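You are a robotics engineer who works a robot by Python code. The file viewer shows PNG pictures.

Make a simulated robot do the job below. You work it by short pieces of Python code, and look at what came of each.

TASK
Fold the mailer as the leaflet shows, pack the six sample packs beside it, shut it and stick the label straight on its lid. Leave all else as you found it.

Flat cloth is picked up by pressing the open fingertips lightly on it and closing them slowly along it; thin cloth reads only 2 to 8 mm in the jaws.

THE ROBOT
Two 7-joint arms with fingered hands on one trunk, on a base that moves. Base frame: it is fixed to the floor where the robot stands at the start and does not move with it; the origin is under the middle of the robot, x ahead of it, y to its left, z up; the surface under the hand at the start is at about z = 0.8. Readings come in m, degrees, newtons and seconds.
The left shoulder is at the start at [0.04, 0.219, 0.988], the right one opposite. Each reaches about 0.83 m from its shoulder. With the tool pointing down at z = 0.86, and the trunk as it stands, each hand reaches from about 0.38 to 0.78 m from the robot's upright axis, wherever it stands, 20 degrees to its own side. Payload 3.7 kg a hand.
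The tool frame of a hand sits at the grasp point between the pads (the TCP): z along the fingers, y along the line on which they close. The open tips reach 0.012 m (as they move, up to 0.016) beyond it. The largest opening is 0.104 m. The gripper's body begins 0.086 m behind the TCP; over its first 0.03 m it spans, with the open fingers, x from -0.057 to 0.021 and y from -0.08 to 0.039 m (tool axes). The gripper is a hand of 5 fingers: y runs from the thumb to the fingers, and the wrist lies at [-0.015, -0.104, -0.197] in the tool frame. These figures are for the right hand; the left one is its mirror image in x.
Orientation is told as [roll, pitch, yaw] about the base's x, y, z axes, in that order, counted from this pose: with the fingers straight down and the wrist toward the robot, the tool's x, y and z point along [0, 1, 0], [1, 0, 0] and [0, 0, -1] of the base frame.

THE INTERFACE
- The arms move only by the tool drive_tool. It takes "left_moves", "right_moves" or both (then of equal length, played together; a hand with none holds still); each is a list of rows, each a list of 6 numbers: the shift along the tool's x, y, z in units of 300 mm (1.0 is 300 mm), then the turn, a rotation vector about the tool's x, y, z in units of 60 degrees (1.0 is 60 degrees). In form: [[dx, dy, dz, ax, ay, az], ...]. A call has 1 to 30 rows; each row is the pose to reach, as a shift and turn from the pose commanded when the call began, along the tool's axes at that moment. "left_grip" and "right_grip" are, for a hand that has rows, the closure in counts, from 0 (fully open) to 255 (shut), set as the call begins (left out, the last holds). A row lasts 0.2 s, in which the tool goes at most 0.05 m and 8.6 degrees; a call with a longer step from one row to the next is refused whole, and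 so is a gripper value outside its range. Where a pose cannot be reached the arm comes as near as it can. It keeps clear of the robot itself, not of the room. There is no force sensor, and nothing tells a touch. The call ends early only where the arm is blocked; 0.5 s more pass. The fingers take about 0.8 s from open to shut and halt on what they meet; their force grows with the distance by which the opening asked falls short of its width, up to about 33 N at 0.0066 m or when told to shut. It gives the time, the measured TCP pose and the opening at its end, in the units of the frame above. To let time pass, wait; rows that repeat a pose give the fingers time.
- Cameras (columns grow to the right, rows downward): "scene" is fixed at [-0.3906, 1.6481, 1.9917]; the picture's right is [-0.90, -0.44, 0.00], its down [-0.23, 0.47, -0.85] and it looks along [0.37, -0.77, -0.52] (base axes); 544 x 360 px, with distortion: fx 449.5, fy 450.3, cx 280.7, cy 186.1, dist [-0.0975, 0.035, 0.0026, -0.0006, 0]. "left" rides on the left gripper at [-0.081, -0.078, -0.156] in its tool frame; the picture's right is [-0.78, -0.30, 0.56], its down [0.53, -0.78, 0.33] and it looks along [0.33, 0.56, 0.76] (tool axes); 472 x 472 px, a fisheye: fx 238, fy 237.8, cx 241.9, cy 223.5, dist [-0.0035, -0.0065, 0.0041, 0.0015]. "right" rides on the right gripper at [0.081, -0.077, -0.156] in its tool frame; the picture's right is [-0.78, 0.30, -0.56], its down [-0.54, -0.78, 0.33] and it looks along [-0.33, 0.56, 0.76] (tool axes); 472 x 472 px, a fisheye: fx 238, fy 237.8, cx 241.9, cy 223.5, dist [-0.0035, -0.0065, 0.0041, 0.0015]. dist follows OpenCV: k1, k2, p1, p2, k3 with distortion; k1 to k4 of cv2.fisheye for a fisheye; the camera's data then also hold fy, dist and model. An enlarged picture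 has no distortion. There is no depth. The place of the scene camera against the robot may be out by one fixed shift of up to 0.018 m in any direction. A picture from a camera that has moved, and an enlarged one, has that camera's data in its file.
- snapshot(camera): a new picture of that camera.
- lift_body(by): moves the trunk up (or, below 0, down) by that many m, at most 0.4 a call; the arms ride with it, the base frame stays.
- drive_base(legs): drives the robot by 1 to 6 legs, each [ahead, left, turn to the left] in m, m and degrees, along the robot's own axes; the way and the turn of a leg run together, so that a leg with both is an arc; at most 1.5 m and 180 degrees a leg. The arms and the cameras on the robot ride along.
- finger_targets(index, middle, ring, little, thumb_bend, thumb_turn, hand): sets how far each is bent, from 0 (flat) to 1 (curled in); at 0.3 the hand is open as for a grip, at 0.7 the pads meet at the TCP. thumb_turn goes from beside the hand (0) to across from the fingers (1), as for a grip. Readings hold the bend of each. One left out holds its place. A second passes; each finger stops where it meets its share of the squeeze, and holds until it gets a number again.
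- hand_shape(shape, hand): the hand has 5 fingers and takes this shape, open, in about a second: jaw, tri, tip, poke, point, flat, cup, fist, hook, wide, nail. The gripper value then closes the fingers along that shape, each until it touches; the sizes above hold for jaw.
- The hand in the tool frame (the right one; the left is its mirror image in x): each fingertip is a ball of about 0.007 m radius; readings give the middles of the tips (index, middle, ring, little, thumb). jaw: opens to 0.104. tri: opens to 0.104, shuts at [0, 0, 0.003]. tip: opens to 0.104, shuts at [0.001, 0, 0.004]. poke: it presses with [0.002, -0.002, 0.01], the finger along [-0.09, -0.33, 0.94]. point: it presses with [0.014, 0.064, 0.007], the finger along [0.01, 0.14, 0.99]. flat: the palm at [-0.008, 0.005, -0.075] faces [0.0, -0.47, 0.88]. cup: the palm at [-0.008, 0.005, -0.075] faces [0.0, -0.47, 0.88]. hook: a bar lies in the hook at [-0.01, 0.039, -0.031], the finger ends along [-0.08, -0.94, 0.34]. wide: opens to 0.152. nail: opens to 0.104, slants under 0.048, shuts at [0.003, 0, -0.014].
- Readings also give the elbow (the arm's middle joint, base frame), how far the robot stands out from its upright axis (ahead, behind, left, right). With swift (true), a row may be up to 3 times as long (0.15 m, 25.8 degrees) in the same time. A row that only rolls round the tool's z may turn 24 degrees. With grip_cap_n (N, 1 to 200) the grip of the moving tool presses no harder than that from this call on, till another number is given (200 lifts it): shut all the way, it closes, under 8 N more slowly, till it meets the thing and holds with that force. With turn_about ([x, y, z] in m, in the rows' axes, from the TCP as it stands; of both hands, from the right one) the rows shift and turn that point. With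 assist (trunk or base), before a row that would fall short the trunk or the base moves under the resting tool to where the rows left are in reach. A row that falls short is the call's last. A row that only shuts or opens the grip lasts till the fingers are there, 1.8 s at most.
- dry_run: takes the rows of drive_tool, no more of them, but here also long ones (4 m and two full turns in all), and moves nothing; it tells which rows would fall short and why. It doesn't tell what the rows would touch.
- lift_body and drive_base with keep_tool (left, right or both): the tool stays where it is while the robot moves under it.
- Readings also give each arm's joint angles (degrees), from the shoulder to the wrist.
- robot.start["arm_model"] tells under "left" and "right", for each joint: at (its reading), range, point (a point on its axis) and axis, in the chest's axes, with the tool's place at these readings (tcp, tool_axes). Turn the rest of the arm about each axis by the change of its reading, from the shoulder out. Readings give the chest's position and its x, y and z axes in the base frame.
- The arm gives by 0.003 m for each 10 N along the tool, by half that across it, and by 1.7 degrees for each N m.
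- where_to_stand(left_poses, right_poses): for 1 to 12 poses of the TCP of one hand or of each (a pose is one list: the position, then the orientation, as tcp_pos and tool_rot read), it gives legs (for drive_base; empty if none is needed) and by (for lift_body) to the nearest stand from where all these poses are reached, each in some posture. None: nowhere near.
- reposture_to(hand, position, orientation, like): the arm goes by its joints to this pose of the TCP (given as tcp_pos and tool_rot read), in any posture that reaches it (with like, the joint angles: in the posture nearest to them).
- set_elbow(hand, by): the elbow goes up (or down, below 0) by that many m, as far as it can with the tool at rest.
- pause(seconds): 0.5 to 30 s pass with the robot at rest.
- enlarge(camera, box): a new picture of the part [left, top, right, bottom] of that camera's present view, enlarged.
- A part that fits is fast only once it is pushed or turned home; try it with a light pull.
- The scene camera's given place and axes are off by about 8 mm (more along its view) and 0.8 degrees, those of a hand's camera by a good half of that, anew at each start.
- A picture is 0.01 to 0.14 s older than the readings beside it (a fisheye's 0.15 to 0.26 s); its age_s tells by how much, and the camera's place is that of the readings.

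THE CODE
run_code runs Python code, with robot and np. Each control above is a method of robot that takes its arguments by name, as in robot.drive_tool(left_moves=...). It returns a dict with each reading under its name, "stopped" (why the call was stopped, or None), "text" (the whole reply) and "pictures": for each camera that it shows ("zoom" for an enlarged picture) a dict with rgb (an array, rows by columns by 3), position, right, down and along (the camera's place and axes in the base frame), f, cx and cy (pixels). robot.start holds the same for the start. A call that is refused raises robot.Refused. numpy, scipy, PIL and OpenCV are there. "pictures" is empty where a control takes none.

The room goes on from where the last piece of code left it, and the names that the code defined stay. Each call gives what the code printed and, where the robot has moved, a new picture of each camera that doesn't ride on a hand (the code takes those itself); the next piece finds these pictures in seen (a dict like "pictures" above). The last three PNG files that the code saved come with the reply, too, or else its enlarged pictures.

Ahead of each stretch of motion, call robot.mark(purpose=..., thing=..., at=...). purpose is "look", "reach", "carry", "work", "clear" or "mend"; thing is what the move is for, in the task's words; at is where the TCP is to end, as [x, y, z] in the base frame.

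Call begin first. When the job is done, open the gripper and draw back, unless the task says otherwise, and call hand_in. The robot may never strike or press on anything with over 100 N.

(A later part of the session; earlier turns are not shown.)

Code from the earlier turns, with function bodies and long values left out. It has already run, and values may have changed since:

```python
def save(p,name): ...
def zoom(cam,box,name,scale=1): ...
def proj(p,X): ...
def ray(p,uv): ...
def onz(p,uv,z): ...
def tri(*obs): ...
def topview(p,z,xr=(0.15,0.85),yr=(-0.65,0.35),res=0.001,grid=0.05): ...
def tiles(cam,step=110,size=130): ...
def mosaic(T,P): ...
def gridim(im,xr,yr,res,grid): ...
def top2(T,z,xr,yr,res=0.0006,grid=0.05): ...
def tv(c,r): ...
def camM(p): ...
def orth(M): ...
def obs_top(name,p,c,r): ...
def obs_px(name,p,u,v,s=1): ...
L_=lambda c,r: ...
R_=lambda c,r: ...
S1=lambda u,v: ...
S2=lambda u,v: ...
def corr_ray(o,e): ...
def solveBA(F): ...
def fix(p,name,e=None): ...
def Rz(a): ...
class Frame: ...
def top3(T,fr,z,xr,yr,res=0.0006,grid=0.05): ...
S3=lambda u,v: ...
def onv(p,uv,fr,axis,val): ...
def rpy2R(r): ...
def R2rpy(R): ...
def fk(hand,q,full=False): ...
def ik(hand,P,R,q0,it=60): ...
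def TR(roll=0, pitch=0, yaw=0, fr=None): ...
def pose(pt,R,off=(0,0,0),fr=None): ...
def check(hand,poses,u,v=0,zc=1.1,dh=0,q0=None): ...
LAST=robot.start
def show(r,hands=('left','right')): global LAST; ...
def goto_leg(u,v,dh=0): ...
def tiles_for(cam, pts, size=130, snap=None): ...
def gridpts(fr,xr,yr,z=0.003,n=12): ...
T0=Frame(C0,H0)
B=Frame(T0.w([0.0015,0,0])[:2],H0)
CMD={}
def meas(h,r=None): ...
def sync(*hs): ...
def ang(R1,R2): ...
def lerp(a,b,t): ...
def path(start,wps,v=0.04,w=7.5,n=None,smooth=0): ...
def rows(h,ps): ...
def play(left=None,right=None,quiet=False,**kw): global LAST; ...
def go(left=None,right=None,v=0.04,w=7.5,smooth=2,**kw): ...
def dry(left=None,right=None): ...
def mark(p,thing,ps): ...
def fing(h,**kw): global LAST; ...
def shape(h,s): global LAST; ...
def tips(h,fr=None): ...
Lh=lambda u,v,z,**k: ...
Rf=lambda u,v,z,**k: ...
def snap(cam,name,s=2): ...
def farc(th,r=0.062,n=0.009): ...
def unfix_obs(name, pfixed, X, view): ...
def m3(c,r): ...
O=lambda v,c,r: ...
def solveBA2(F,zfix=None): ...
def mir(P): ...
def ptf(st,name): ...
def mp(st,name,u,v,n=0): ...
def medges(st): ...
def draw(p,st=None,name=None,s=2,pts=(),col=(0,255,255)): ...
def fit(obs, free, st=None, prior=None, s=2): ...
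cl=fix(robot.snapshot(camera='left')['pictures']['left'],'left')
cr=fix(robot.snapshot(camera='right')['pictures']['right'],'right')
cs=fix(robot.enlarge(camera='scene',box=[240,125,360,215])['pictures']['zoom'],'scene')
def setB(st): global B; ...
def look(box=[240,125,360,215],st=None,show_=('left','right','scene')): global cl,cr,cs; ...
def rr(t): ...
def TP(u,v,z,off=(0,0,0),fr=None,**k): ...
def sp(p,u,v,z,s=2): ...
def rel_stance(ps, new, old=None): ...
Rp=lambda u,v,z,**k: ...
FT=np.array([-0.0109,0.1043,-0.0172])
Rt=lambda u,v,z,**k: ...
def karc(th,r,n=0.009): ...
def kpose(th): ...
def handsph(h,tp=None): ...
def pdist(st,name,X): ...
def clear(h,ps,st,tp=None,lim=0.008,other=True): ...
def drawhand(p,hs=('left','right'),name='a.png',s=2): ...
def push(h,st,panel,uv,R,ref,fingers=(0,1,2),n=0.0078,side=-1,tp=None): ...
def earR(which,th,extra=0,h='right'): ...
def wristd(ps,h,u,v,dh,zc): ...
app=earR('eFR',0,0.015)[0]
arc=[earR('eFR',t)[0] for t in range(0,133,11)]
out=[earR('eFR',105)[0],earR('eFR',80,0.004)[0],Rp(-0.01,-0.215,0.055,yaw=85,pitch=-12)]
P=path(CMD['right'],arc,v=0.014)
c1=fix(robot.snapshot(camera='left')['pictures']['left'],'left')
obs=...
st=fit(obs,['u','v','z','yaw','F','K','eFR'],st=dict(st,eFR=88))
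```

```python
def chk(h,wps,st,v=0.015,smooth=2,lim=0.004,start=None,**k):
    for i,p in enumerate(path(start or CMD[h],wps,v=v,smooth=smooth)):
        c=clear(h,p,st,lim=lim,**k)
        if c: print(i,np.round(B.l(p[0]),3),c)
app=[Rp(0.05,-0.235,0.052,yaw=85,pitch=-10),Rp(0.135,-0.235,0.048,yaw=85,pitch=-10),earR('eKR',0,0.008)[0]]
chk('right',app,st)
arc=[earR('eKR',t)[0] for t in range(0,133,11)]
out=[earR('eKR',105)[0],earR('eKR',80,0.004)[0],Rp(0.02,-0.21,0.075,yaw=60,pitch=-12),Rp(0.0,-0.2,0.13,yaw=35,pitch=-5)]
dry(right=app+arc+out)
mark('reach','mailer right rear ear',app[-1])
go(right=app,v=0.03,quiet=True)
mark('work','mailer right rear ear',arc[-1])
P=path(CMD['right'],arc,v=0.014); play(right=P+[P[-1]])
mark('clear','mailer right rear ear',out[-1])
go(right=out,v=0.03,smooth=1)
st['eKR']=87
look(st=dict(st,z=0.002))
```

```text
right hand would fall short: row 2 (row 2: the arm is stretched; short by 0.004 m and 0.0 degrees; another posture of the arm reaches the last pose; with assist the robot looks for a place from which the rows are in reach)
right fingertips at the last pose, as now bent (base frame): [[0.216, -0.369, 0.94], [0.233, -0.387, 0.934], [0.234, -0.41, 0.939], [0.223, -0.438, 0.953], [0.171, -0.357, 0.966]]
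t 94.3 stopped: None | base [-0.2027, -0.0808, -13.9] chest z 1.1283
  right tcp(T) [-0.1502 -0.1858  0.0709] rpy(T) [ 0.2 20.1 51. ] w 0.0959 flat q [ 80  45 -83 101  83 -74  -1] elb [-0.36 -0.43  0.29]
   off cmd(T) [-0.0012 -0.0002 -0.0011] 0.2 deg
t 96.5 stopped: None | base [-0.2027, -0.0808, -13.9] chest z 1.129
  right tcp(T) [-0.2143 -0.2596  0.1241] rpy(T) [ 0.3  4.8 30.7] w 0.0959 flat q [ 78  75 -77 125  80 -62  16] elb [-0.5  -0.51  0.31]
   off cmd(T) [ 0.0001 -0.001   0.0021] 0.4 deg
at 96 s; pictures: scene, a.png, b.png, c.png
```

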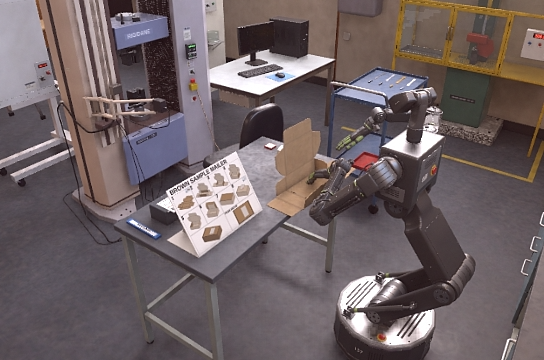

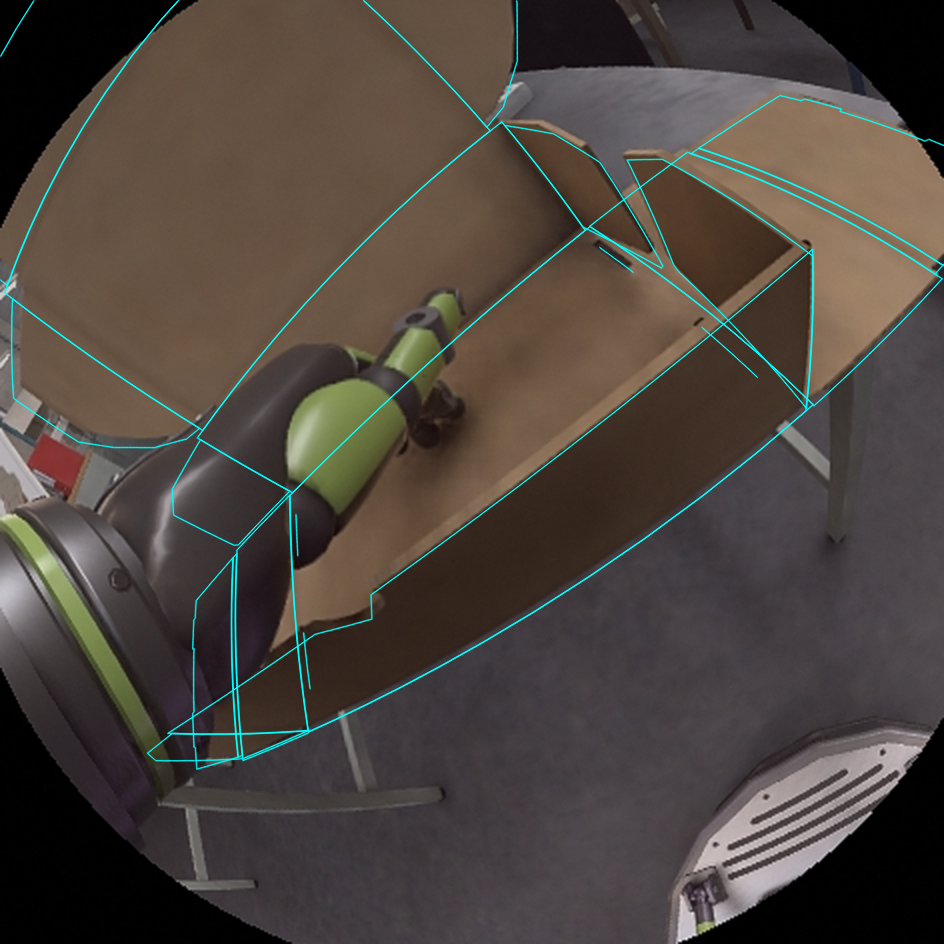

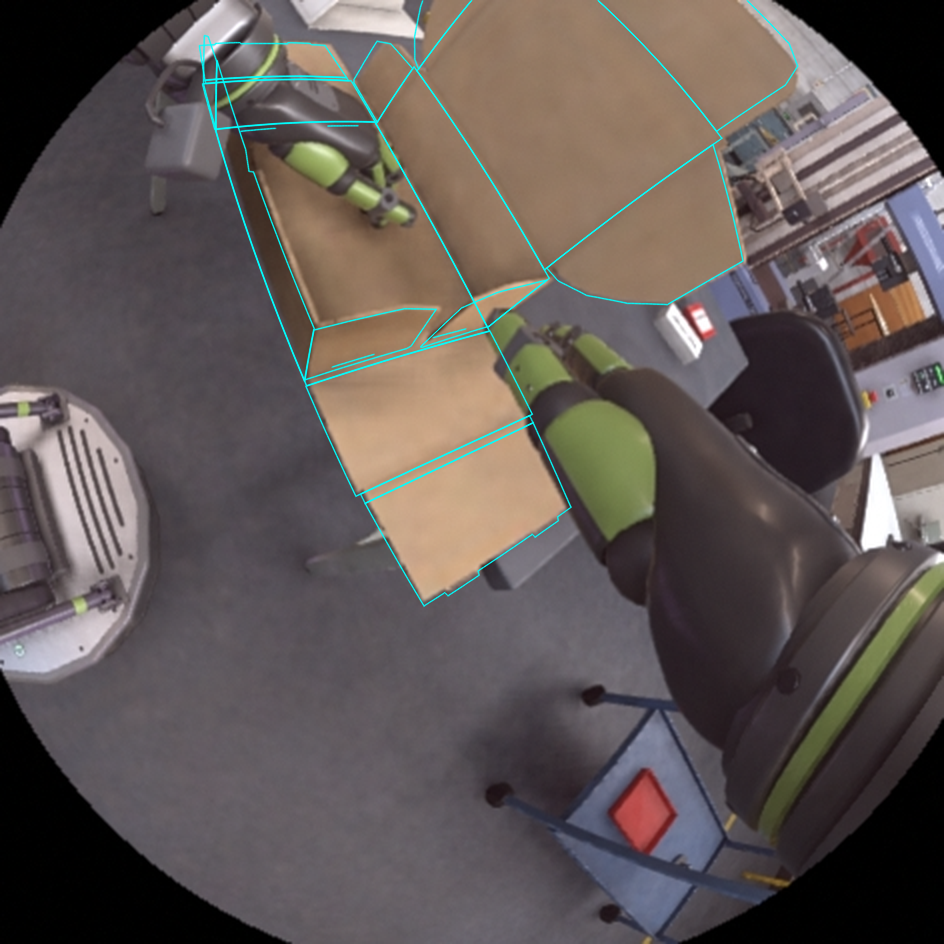

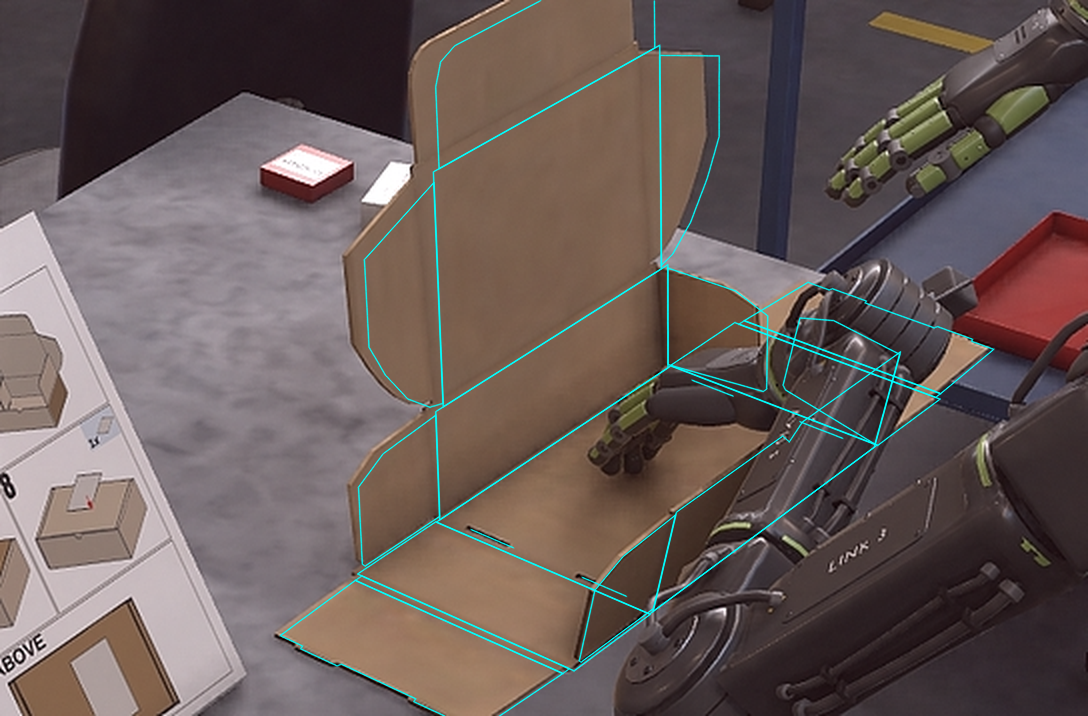

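```python
st.update(K=83,eKR=85)
fing('right',index=0.3,middle=0.3,ring=0.3,little=0.3)
HR=np.array([-0.011,0.059,0.004]); Rh=lambda u,v,z,**k:TP(u,v,z,HR,**k)
sync('right')
Lw=[Lh(0.015,0.01,0.04,yaw=-5,pitch=0),Lh(0.01,0.04,0.11,yaw=-10,pitch=-3),Lh(-0.06,0.17,0.13,yaw=-30,pitch=-6),Lh(-0.12,0.25,0.10,yaw=-45,pitch=-8)]
Rw=[Rh(0.02,-0.1,0.12,yaw=18,pitch=-8),Rh(0.025,-0.04,0.08,yaw=10,pitch=-8),Rh(0.025,-0.04,0.016,yaw=10,pitch=-8)]
chk('left',Lw,st,start=meas('left'),other=False); chk('right',Rw,st,other=False)
dry(left=Lw,right=Rw)
```

```text
right bend [0.3, 0.25, 0.3, 0.3, 0.33, 0.15] 
 [[ 0.0053  0.0586  0.0019]
 [-0.011   0.0677  0.0041]
 [-0.0276  0.0603 -0.0001]
 [-0.047   0.0557 -0.0198]
 [ 0.0406  0.0563 -0.0474]] None
every row is in reach
left fingertips at the last pose, as now bent (base frame): [[0.202, 0.07, 0.907], [0.214, 0.083, 0.908], [0.232, 0.087, 0.91], [0.247, 0.098, 0.93], [0.173, 0.049, 0.956]]
right fingertips at the last pose, as now bent (base frame): [[0.293, -0.219, 0.817], [0.3, -0.237, 0.814], [0.293, -0.252, 0.819], [0.291, -0.272, 0.838], [0.299, -0.186, 0.866]]
at 98 s; pictures: scene
```

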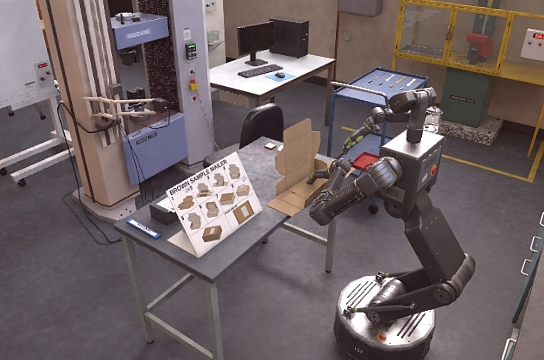

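```python
mark('reach','mailer base',Rw[-1])
pl_=path(CMD['left'],Lw,v=0.032,smooth=2); pr_=path(CMD['right'],Rw,v=0.025,smooth=2)
play(left=pl_,right=[CMD['right']]*4+pr_)
sync()
hold=Rh(0.025,-0.04,-0.002,yaw=10,pitch=-8)
mark('work','mailer base',hold)
go(right=[hold],v=0.007)
shape('left','flat')
print(tips('right'))
look(box=[240,110,360,200],st=dict(st,z=0.002))
```

```text
t 102.0 stopped: None | base [-0.2027, -0.0808, -13.9] chest z 1.1261
  left tcp(T) [-0.2548  0.2804  0.1142] rpy(T) [  1.    6.7 -48.8] w 0.0454 fingers q [ 28  97 -32 137  91 -53  -1] elb [-0.51  0.55  0.36]
  right tcp(T) [-0.1424 -0.0499  0.0237] rpy(T) [-0.2  8.2  6.3] w 0.045 fingers q [ 74  28 -88 108  48 -79  72] elb [-0.31 -0.35  0.25]
   off cmd(T) [-0.0028  0.0003  0.0024] 1.6 deg
   off cmd(T) [-0.0017  0.0011 -0.0045] 0.5 deg
t 102.9 stopped: None | base [-0.2028, -0.0808, -13.9] chest z 1.126
  right tcp(T) [-0.1391 -0.0504  0.0183] rpy(T) [-0.3  6.5  5.8] w 0.045 fingers q [ 73  28 -89 108  45 -78  73] elb [-0.31 -0.35  0.24]
   off cmd(T) [0.0016 0.0005 0.0081] 1.5 deg
left flat bend [0.01, 0.0, 0.0, 0.0, 0.32, 0.0] 0.096 
 [[-0.0109  0.096  -0.0239]
 [ 0.011   0.1062 -0.0186]
 [ 0.0323  0.0981 -0.0238]
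 [ 0.0549  0.0746 -0.0361]
 [-0.042   0.0556 -0.0473]] None
[[ 0.0233 -0.0226  0.0089]
 [ 0.0297 -0.0387  0.0088]
 [ 0.0304 -0.0551  0.0121]
 [ 0.0317 -0.0748  0.0317]
 [ 0.0196  0.0125  0.0592]]
at 104 s; pictures: scene, a.png, b.png, c.png
```

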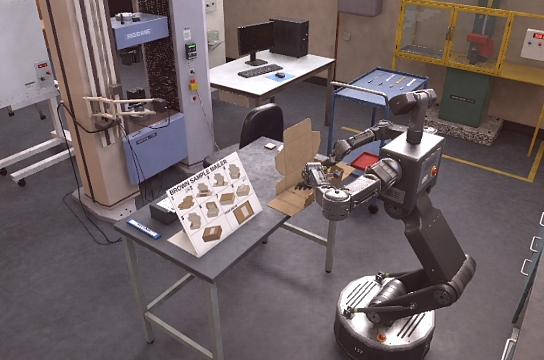

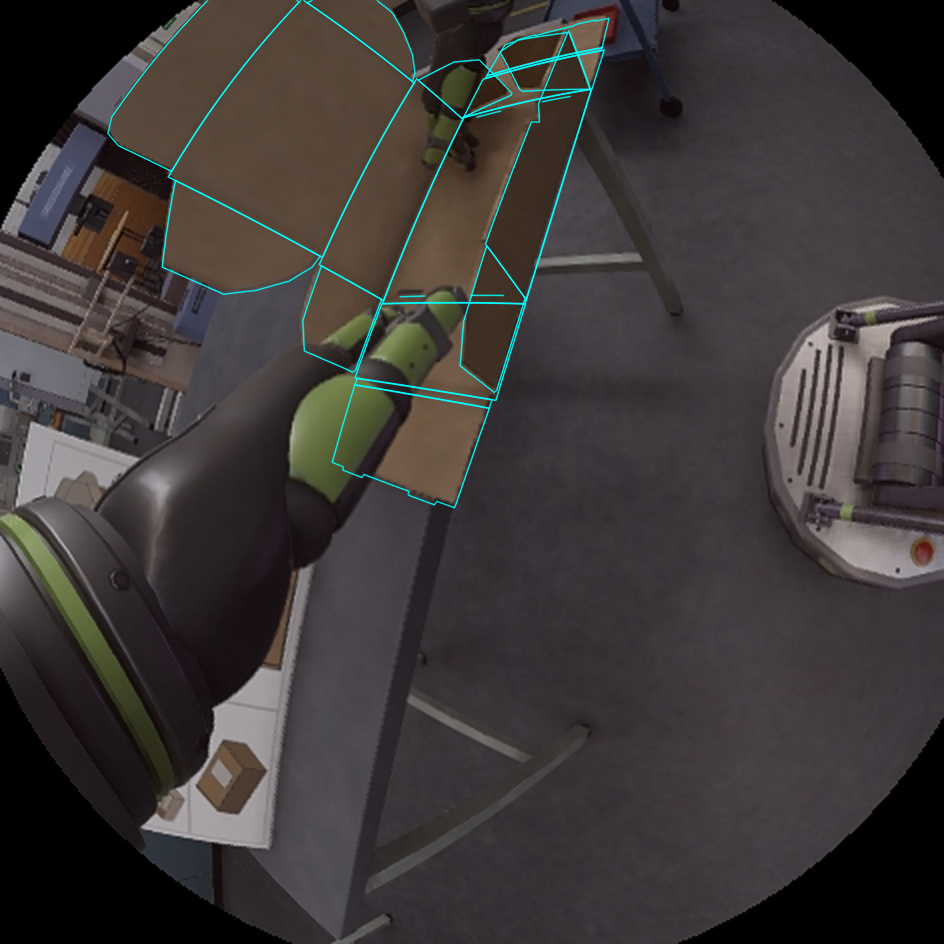

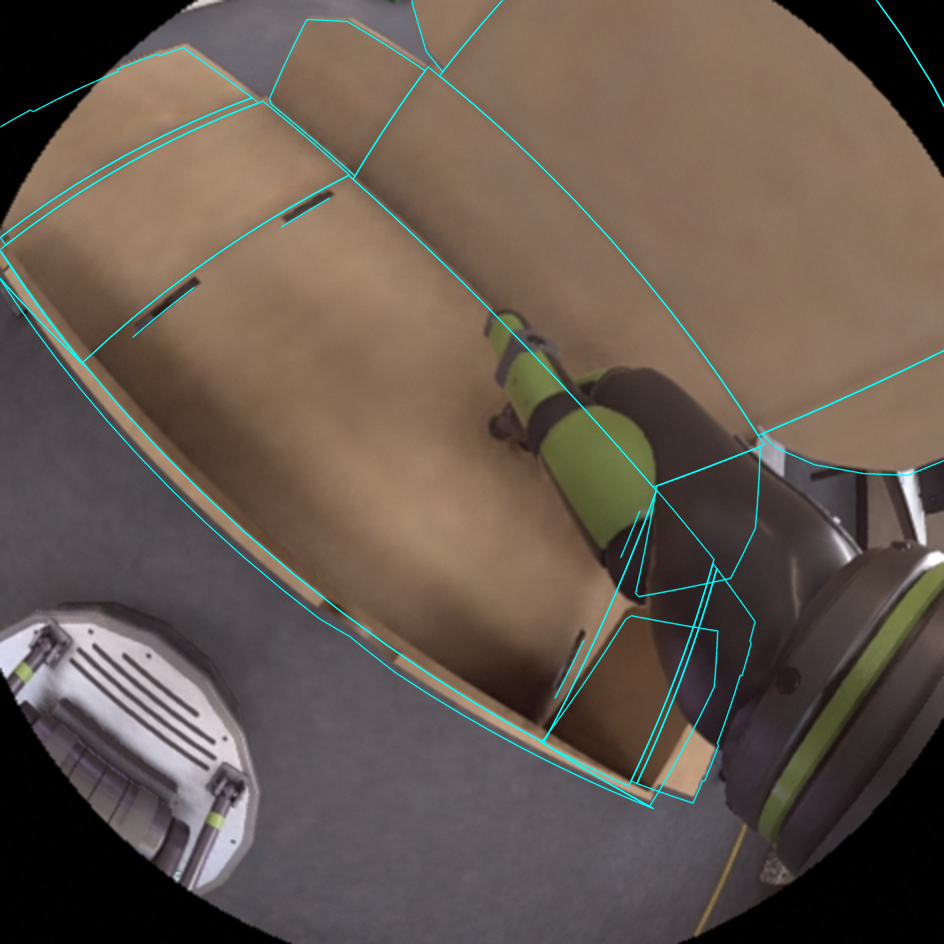

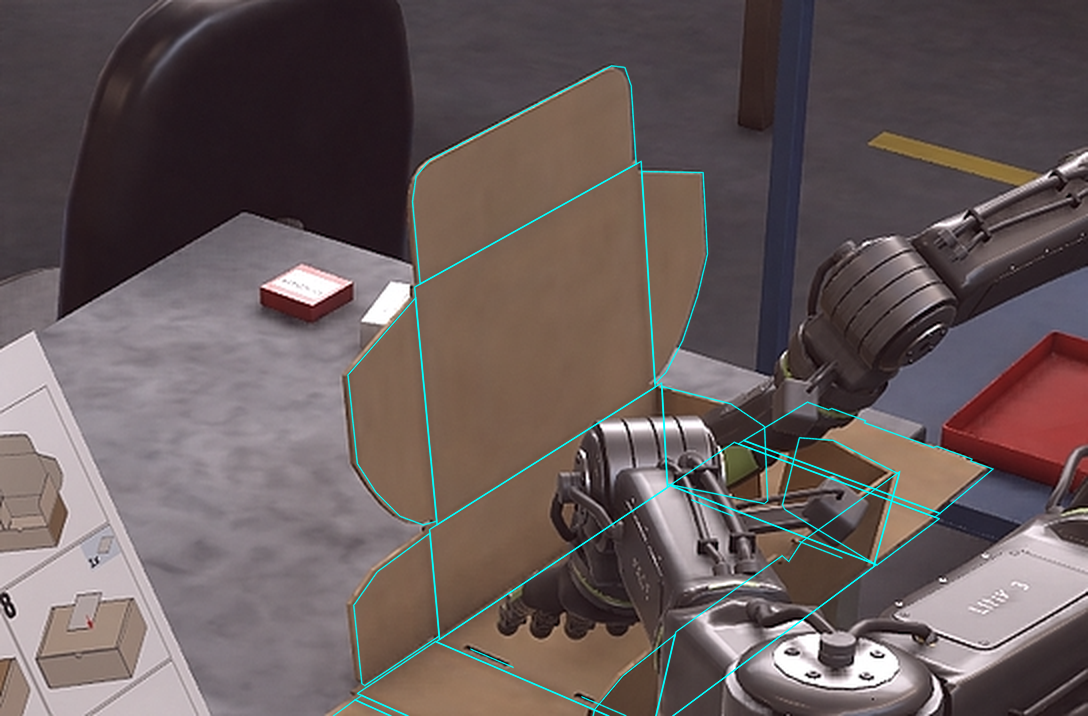

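```python
LF=np.array([[-0.016,0.312,0],[-0.008,0.732,0],[0.134,0.732,0.269],[0.124,0.312,0.267]])
def quad_d(Q,q):
    o=Q[0]; a=Q[1]-o; b=Q[3]-o; s=np.clip((q-o)@a/(a@a),0,1); t=np.clip((q-o)@b/(b@b),0,1)
    return np.linalg.norm(q-(o+s[:,None]*a+t[:,None]*b),axis=1)-0.003
_clear=clear
def clear(h,ps,st,tp=None,lim=0.008,other=True):
    out=_clear(h,ps,st,tp,lim,other); C,r,nm=handsph(h,tp); d=quad_d(LF,T0.l(ps[0]+C@ps[1].T))-r
    if d.min()<0.025: out.append('LEAF~%s %.0f'%(nm[d.argmin()],d.min()*1000))
    return out
FTL=np.array([0.011,0.1062,-0.0186]); Lp=lambda u,v,z,**k:TP(u,v,z,FTL,**k)
def earL(which,th,extra=0,dv=0):
    q=dict(st); q[which]=th
    if which[1]=='K':
        yaw=np.interp(th,[0,60,130],[68,66,55]); k=np.interp(th,[20,110],[0,1]); ref=[1-k,k]; uv=(0.082+0.05,0.1255+np.interp(th,[0,40],[0.062,0.057])+dv); pit=np.interp(th,[0,130],[-18,-20])
    else:
        yaw=np.interp(th,[0,60,130],[45,70,100]); k=np.interp(th,[0,130],[1.0,0.7]); ref=[1-k,k]; uv=(-0.082-0.05,0.1255+0.057); pit=np.interp(th,[0,130],[-10,-25])
    return push('left',q,which,uv,TR(fr=B,yaw=-yaw,pitch=pit),ref,n=0.0078+extra),q
for th in (0,26,52,80,105,132):
    ps,q=earL('eFL',th); print(th,B.l(ps[0]+ps[1]@FTL),clear('left',ps,q))
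st['eFL']=87
for th in (0,26,52,80,105,132):
    ps,q=earL('eKL',th); print(th,B.l(ps[0]+ps[1]@FTL),clear('left',ps,q))
app2=[Lp(0.05,0.21,0.05,yaw=-68,pitch=-18),Lp(0.108,0.212,0.045,yaw=-68,pitch=-18),earL('eKL',0,0.007,0.03)[0],earL('eKL',0,0.007)[0]]
chk('left',app2,st,start=Lp(-0.01,0.2,0.055,yaw=-80,pitch=-18),smooth=1)
st['eFL']=0
print(B.l(app2[2][0]+app2[2][1]@FTL))
app=earL('eFL',0,0.015)[0]; arc=[earL('eFL',t)[0] for t in range(0,133,11)]
dry(left=[app]+arc[::3]+app2+[earL('eKL',t)[0] for t in (40,90,132)])
```

```text
0 [-0.1086  0.1825  0.0473] ['eFL~f2 -0']
26 [-0.0769  0.1834  0.0518] ['eFL~f2 0']
52 [-0.0486  0.1681  0.0557] ['eFL~f1 -0']
80 [-0.032   0.1437  0.0576] ['eFL~f1 -0']
105 [-0.0284  0.1169  0.0575] ['eFL~f1 -0']
132 [-0.035   0.0923  0.0557] ['eFL~f0 -0']
0 [0.1192 0.1882 0.0415] ['eKL~f0 -4']
26 [0.0925 0.1834 0.0451] ['eKL~f0 -1']
52 [0.0667 0.1722 0.0497] ['eKL~f0 -0']
80 [0.0422 0.1487 0.0544] ['eKL~f0 -0']
105 [0.0327 0.1186 0.0571] ['eKL~f1 -0']
132 [0.0409 0.0932 0.0564] ['eKL~f1 -0']
4 [0.031 0.306 0.062] ['eKL~f1 2']
6 [0.06  0.308 0.059] ['eKL~f0 2']
7 [0.072 0.31  0.057] ['LEAF~palm 21']
9 [0.076 0.283 0.056] ['eKL~f0 1']
[0.1261 0.2182 0.0406]
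every row is in reach
left fingertips at the last pose, as now bent (base frame): [[0.316, -0.112, 0.868], [0.339, -0.111, 0.86], [0.356, -0.098, 0.867], [0.371, -0.073, 0.886], [0.276, -0.096, 0.903]]
at 104 s; pictures: scene
```

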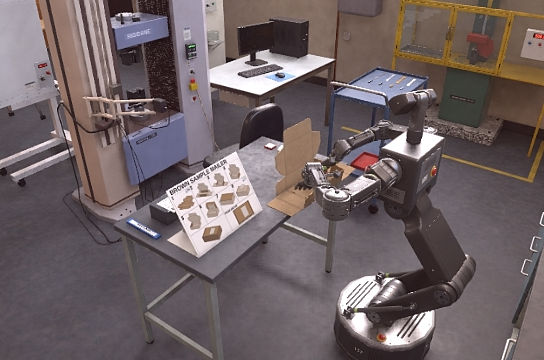

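```python
sync('left')
mark('reach','mailer left front ear',app)
go(left=[Lp(-0.125,0.2,0.06,yaw=-45,pitch=-10),app],v=0.03,quiet=True)
mark('work','mailer left front ear',arc[-1])
P=path(CMD['left'],arc,v=0.014); play(left=P+[P[-1]])
out=[earL('eFL',105)[0],earL('eFL',80,0.004)[0],Lp(-0.005,0.205,0.055,yaw=-75,pitch=-18)]
st['eFL']=87
app2=[Lp(0.05,0.217,0.05,yaw=-68,pitch=-18),Lp(0.108,0.218,0.045,yaw=-68,pitch=-18),earL('eKL',0,0.008,0.03)[0],earL('eKL',0,0.008)[0]]
mark('reach','mailer left rear ear',app2[-1])
go(left=out+app2,v=0.025,smooth=1)
look(box=[240,110,360,200],st=dict(st,z=0.002))
```

```text
t 109.5 stopped: None | base [-0.2027, -0.0808, -13.9] chest z 1.1275
  left tcp(T) [-0.1146  0.1823  0.0844] rpy(T) [   0.1   24.8 -104.2] w 0.0001 flat q [  62   37  -52   94   78 -103  -50] elb [-0.29  0.39  0.21]
   off cmd(T) [ 0.0032 -0.0017  0.0007] 0.3 deg
t 113.3 stopped: None | base [-0.2027, -0.0808, -13.9] chest z 1.1294
  left tcp(T) [-0.0039  0.261   0.0555] rpy(T) [  0.   17.8 -72.3] w 0.0001 flat q [ 64  35 -47  63  73 -90 -50] elb [-0.28  0.39  0.22]
   off cmd(T) [ 0.0025 -0.0014  0.0001] 0.3 deg
at 113 s; pictures: scene, a.png, b.png, c.png
```

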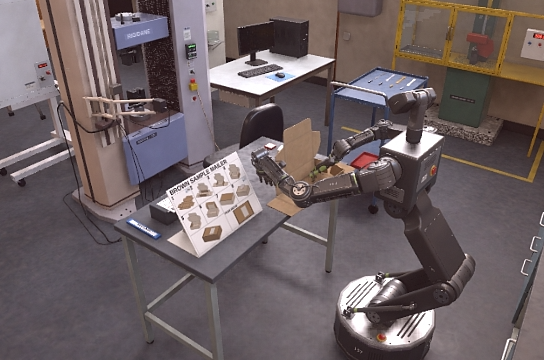

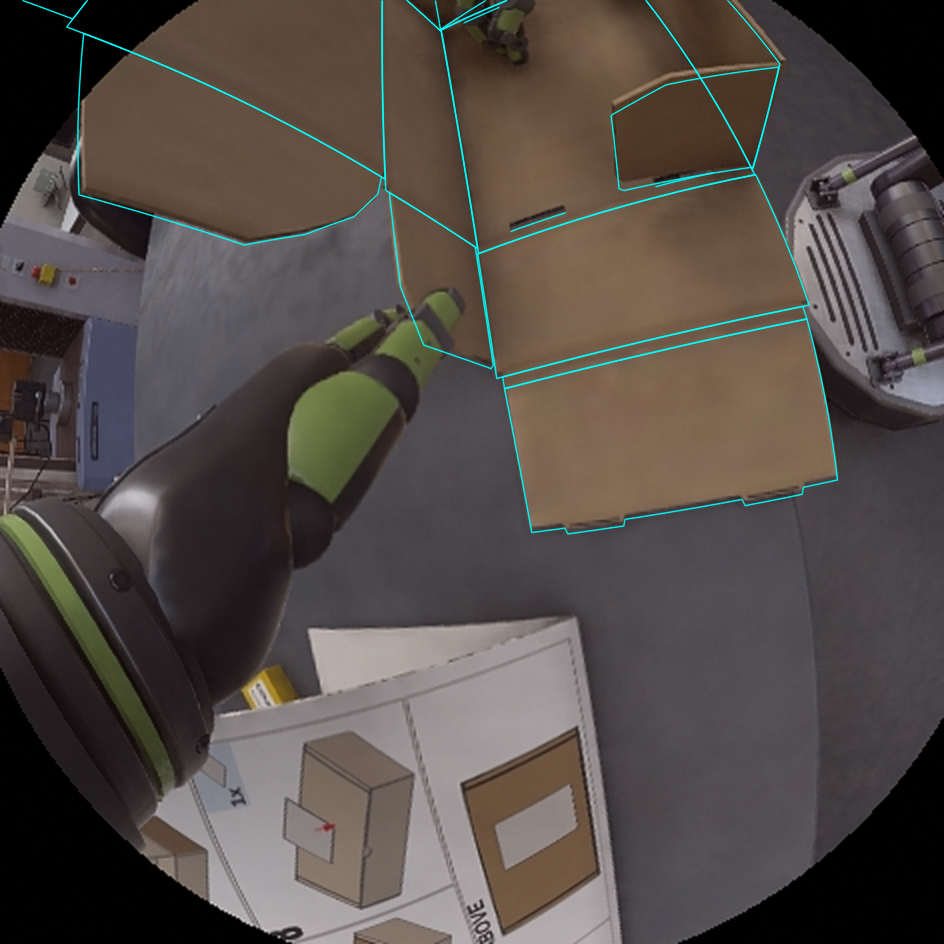

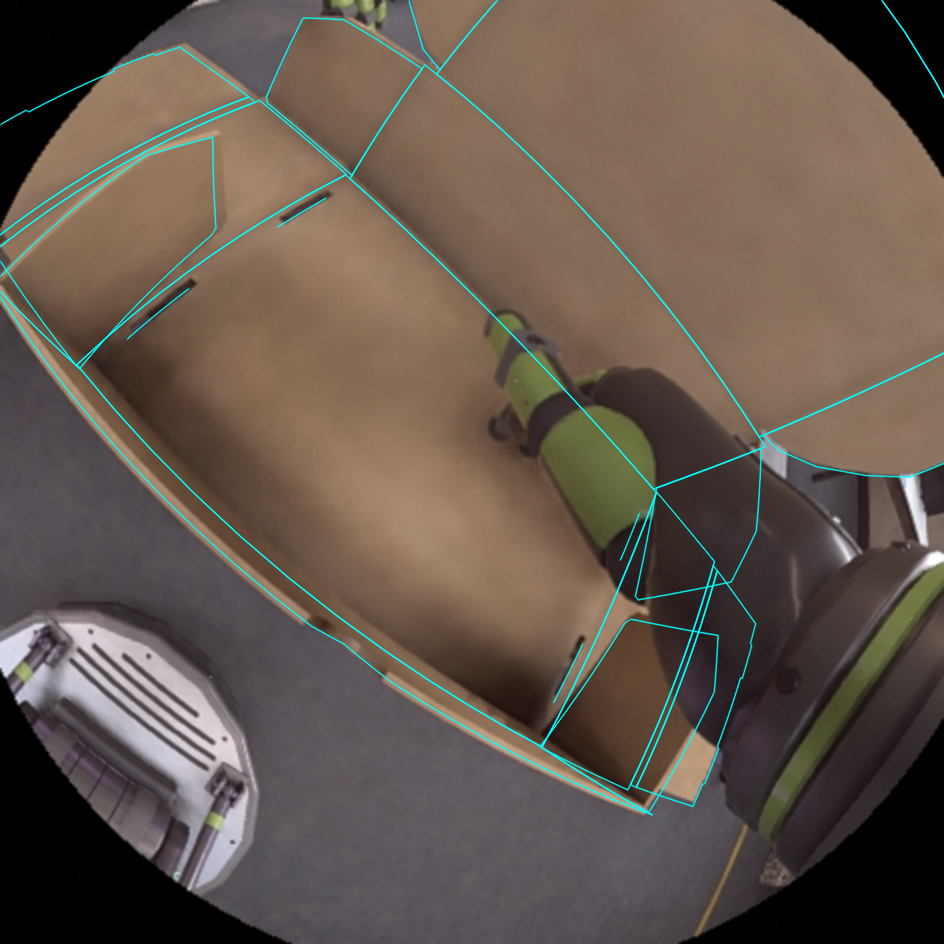

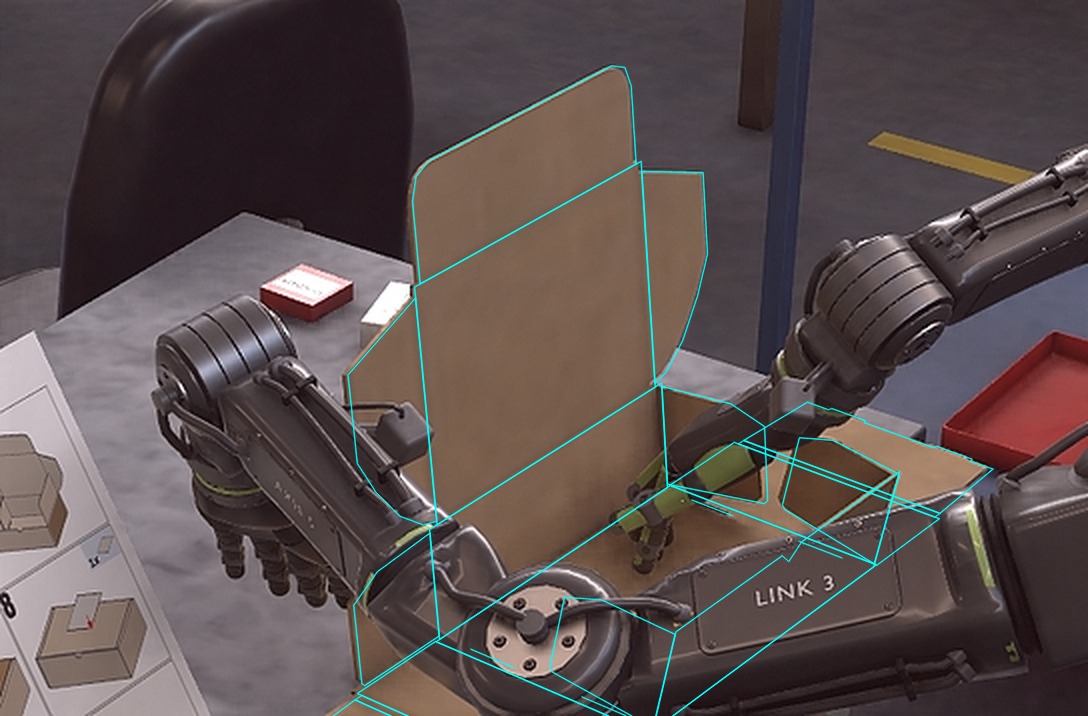

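```python
zoom('left',[270,230,330,290],'a.png',2)
zt=zoom('left',[200,345,325,470],'b.png',2)
arc=[earL('eKL',t)[0] for t in range(0,133,11)]
out=[earL('eKL',105)[0],earL('eKL',80,0.004)[0],Lp(0.0,0.2,0.055,yaw=-50,pitch=-12),Lp(-0.08,0.22,0.045,yaw=-35,pitch=-3)]
mark('work','mailer left rear ear',arc[-1])
P=path(CMD['left'],arc,v=0.014); play(left=P+[P[-1]])
mark('clear','mailer left rear ear',out[-1])
go(left=out,v=0.03,smooth=1)
st['eKL']=87
look(st=dict(st,z=0.002),show_=('scene',))
draw(cr,dict(st,z=0.002),'c.png');
```

```text
7.05 times; it has an f, cx and cy of its own (472, 472, 3)
1.54 times; it has an f, cx and cy of its own (472, 472, 3)
t 116.6 stopped: None | base [-0.2027, -0.0808, -13.9] chest z 1.1293
  left tcp(T) [-0.1204  0.1604  0.0756] rpy(T) [ -0.2  20.  -59.3] w 0.0961 flat q [ 56  38 -47 101  68 -96  -6] elb [-0.3   0.4   0.19]
   off cmd(T) [ 0.0004 -0.0015  0.0013] 0.2 deg
t 118.8 stopped: None | base [-0.2027, -0.0808, -13.9] chest z 1.1287
  left tcp(T) [-0.2568  0.2669  0.0311] rpy(T) [ -0.1   2.9 -38.9] w 0.0961 flat q [ 10  93 -35 138  59 -39  24] elb [-0.5   0.55  0.33]
   off cmd(T) [ 0.0015 -0.0029 -0.0009] 0.2 deg
at 119 s; pictures: scene, a.png, b.png, c.png
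```

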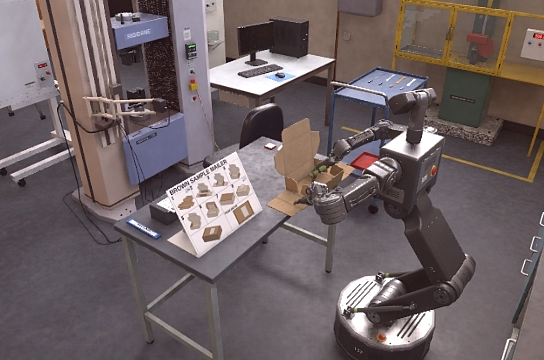

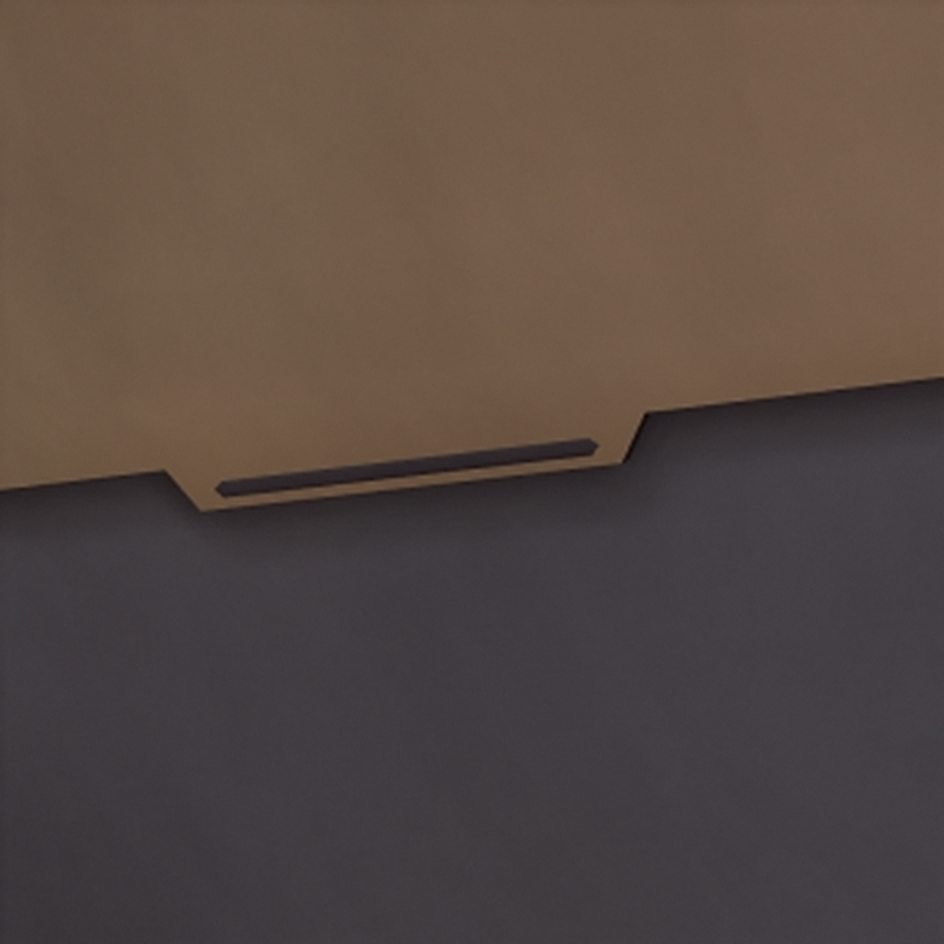

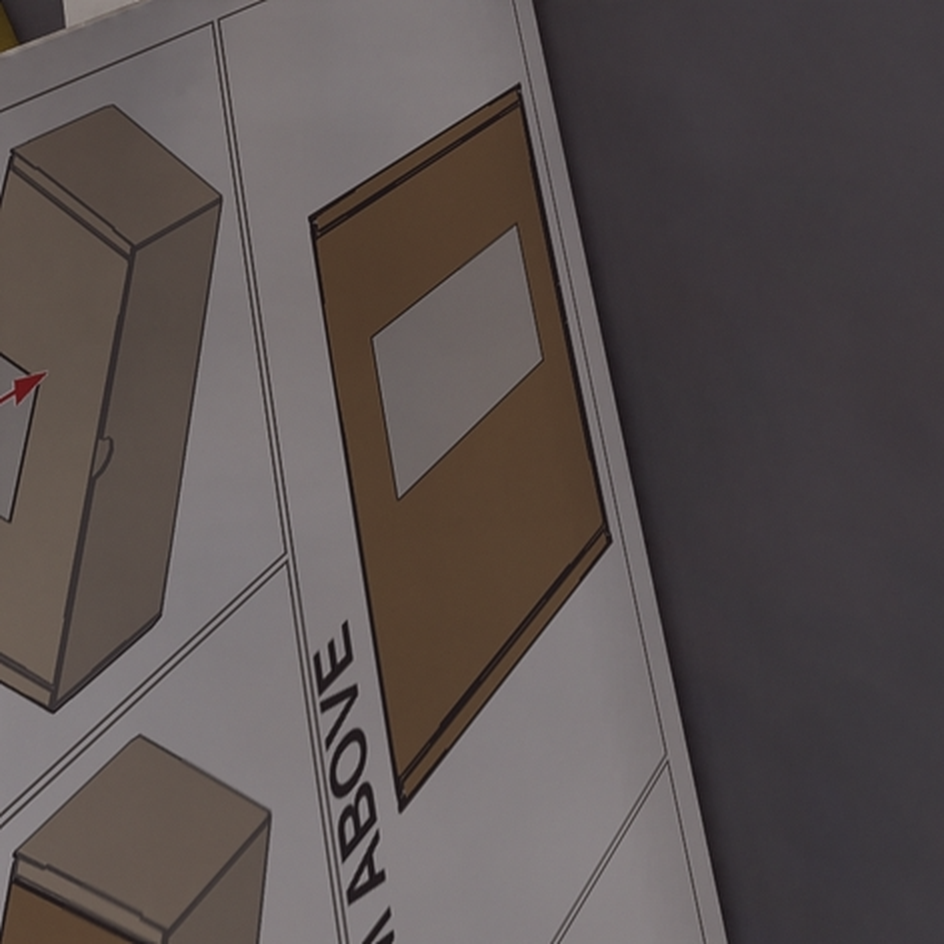

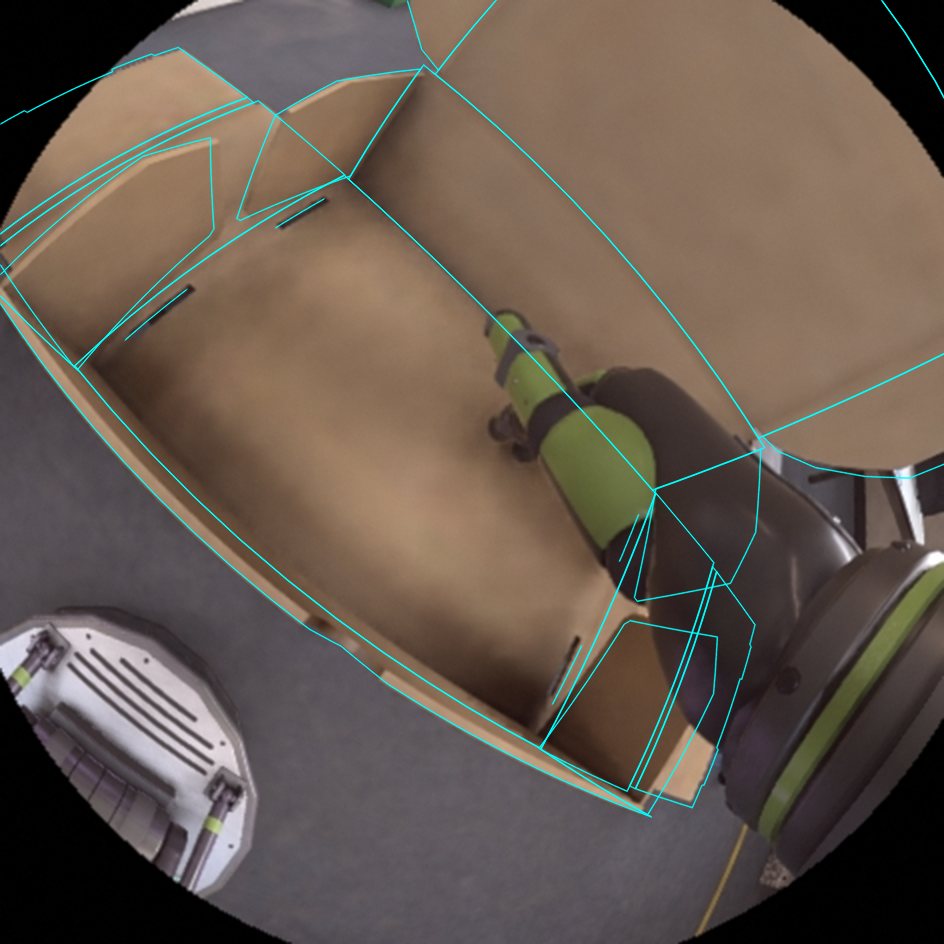

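```python
def sidep(h,th,extra=0):
    sg=1 if h=='left' else -1; S='SL' if sg>0 else 'SR'
    q=dict(st); q[S]=th
    yaw=np.interp(th,[0,25,90],[30,35,75]); u=np.interp(th,[0,25,90],[-0.063,-0.06,-0.025])
    return push(h,q,S,(u,sg*0.197),TR(fr=B,yaw=-sg*yaw,pitch=np.interp(th,[0,90],[8,0])),[0.2,0.8],n=0.0078+extra),q
def innerp(h,ph,extra=0):
    sg=1 if h=='left' else -1; s_='L' if sg>0 else 'R'
    q=dict(st); q['S'+s_]=90; q['P'+s_]=ph/2; q['I'+s_]=ph/2
    return push(h,q,'I'+s_,(-0.005,sg*(0.2135+np.interp(ph,[0,60,125],[0.045,0.055,0.055]))),TR(fr=B,yaw=-sg*85,pitch=np.interp(ph,[0,50,125],[0,-3,-25])),[0,1],n=0.0078+extra),q
for th in (0,10,20,35,50,70,90):
    ps,q=sidep('left',th); print(th,B.l(ps[0]+ps[1]@FTL),clear('left',ps,q))
for ph in (0,30,60,90,125):
    ps,q=innerp('left',ph); print(ph,B.l(ps[0]+ps[1]@FTL),clear('left',ps,q))
a0=sidep('left',0,0.012)[0]
app=[Lp(-0.115,0.215,0.02,yaw=-30,pitch=3),Lp(-0.11,0.205,-0.022,yaw=-30,pitch=8),a0]
chk('left',app,st,smooth=1,lim=0.006); print(clear('left',a0,st,lim=0.012))
arcS=[sidep('left',t)[0] for t in range(0,91,6)]
arcI=[innerp('left',t)[0] for t in range(0,126,25)]
dry(left=app+arcS[::3]+arcI)
```

```text
0 [-0.0589  0.1999 -0.0113] ['SL~f1 -5', 'PL~f1 -6', 'IL~f2 -9']
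10 [-0.0576  0.201  -0.0012] ['SL~f0 -5', 'PL~f1 -2', 'IL~f2 -5']
20 [-0.0563  0.2005  0.0094] ['SL~f0 -5', 'PL~f1 2', 'IL~f1 -0']
35 [-0.0501  0.1956  0.0263] ['SL~f0 -3', 'PL~f0 -2', 'IL~f0 -1']
50 [-0.0417  0.1848  0.043 ] ['SL~f0 -0', 'PL~f0 -0', 'IL~f0 0']
70 [-0.0308  0.1618  0.0604] ['SL~f0 -0', 'PL~f0 2', 'IL~f0 4']
90 [-0.0201  0.1369  0.0678] ['eFL~f1 -1', 'SL~f1 -0', 'PL~f0 5']
0 [-0.0049  0.1369  0.1305] ['IL~f1 -0']
30 [-0.0049  0.1092  0.1325] ['IL~f1 -0']
60 [-0.0049  0.0821  0.1189] ['IL~f1 -0']
90 [-0.0049  0.0695  0.0914] ['IL~f1 -0']
125 [-0.0049  0.0738  0.0569] ['IL~f1 -0']
8 [-0.168  0.243 -0.056] ['IL~f3 3']
9 [-0.153  0.242 -0.056] ['SL~f1 5', 'PL~f1 4', 'IL~f3 -3']
['SL~f1 5', 'PL~f1 4', 'IL~f3 -3']
every row is in reach
left fingertips at the last pose, as now bent (base frame): [[0.27, -0.112, 0.869], [0.292, -0.122, 0.86], [0.313, -0.12, 0.868], [0.338, -0.107, 0.888], [0.246, -0.082, 0.906]]
at 119 s; pictures: scene
```

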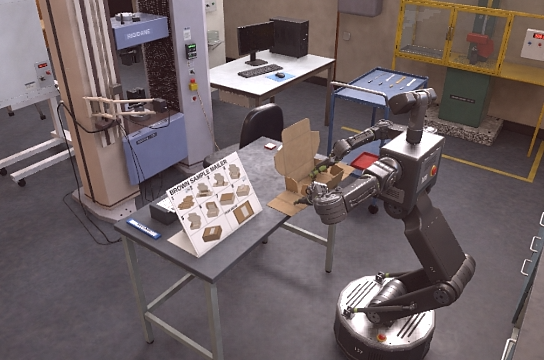

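```python
def sidep(h,th,extra=0):
    sg=1 if h=='left' else -1; S='SL' if sg>0 else 'SR'
    q=dict(st); q[S]=th
    yaw=np.interp(th,[0,25,90],[30,35,75]); u=np.interp(th,[0,25,90],[-0.067,-0.061,-0.025])
    return push(h,q,S,(u,sg*0.197),TR(fr=B,yaw=-sg*yaw,pitch=np.interp(th,[0,90],[8,0])),[0.2,0.8],n=0.0078+extra+np.interp(th,[0,40],[0.005,0])),q
sync('left')
a0=sidep('left',0,0.012)[0]
app=[Lp(-0.115,0.215,0.02,yaw=-30,pitch=3),Lp(-0.11,0.205,-0.028,yaw=-30,pitch=8),a0]
arcS=[sidep('left',t)[0] for t in range(0,91,6)]
mark('reach','mailer left side wall',a0)
go(left=app,v=0.022,smooth=1,quiet=True)
mark('work','mailer left side wall',arcS[-1])
go(left=arcS,v=0.012,smooth=0)
st['SL']=90
look(box=[240,110,360,200],st=dict(st,z=0.002))
```

```text
t 124.8 stopped: None | base [-0.2027, -0.0808, -13.9] chest z 1.1285
  left tcp(T) [-0.1451  0.2286  0.0506] rpy(T) [ -0.1   0.  -79.3] w 0.0 flat q [ 50  63 -54 104  99 -66 -44] elb [-0.39  0.5   0.24]
   off cmd(T) [0.0002 0.0026 0.0014] 0.2 deg
at 125 s; pictures: scene, a.png, b.png, c.png
```

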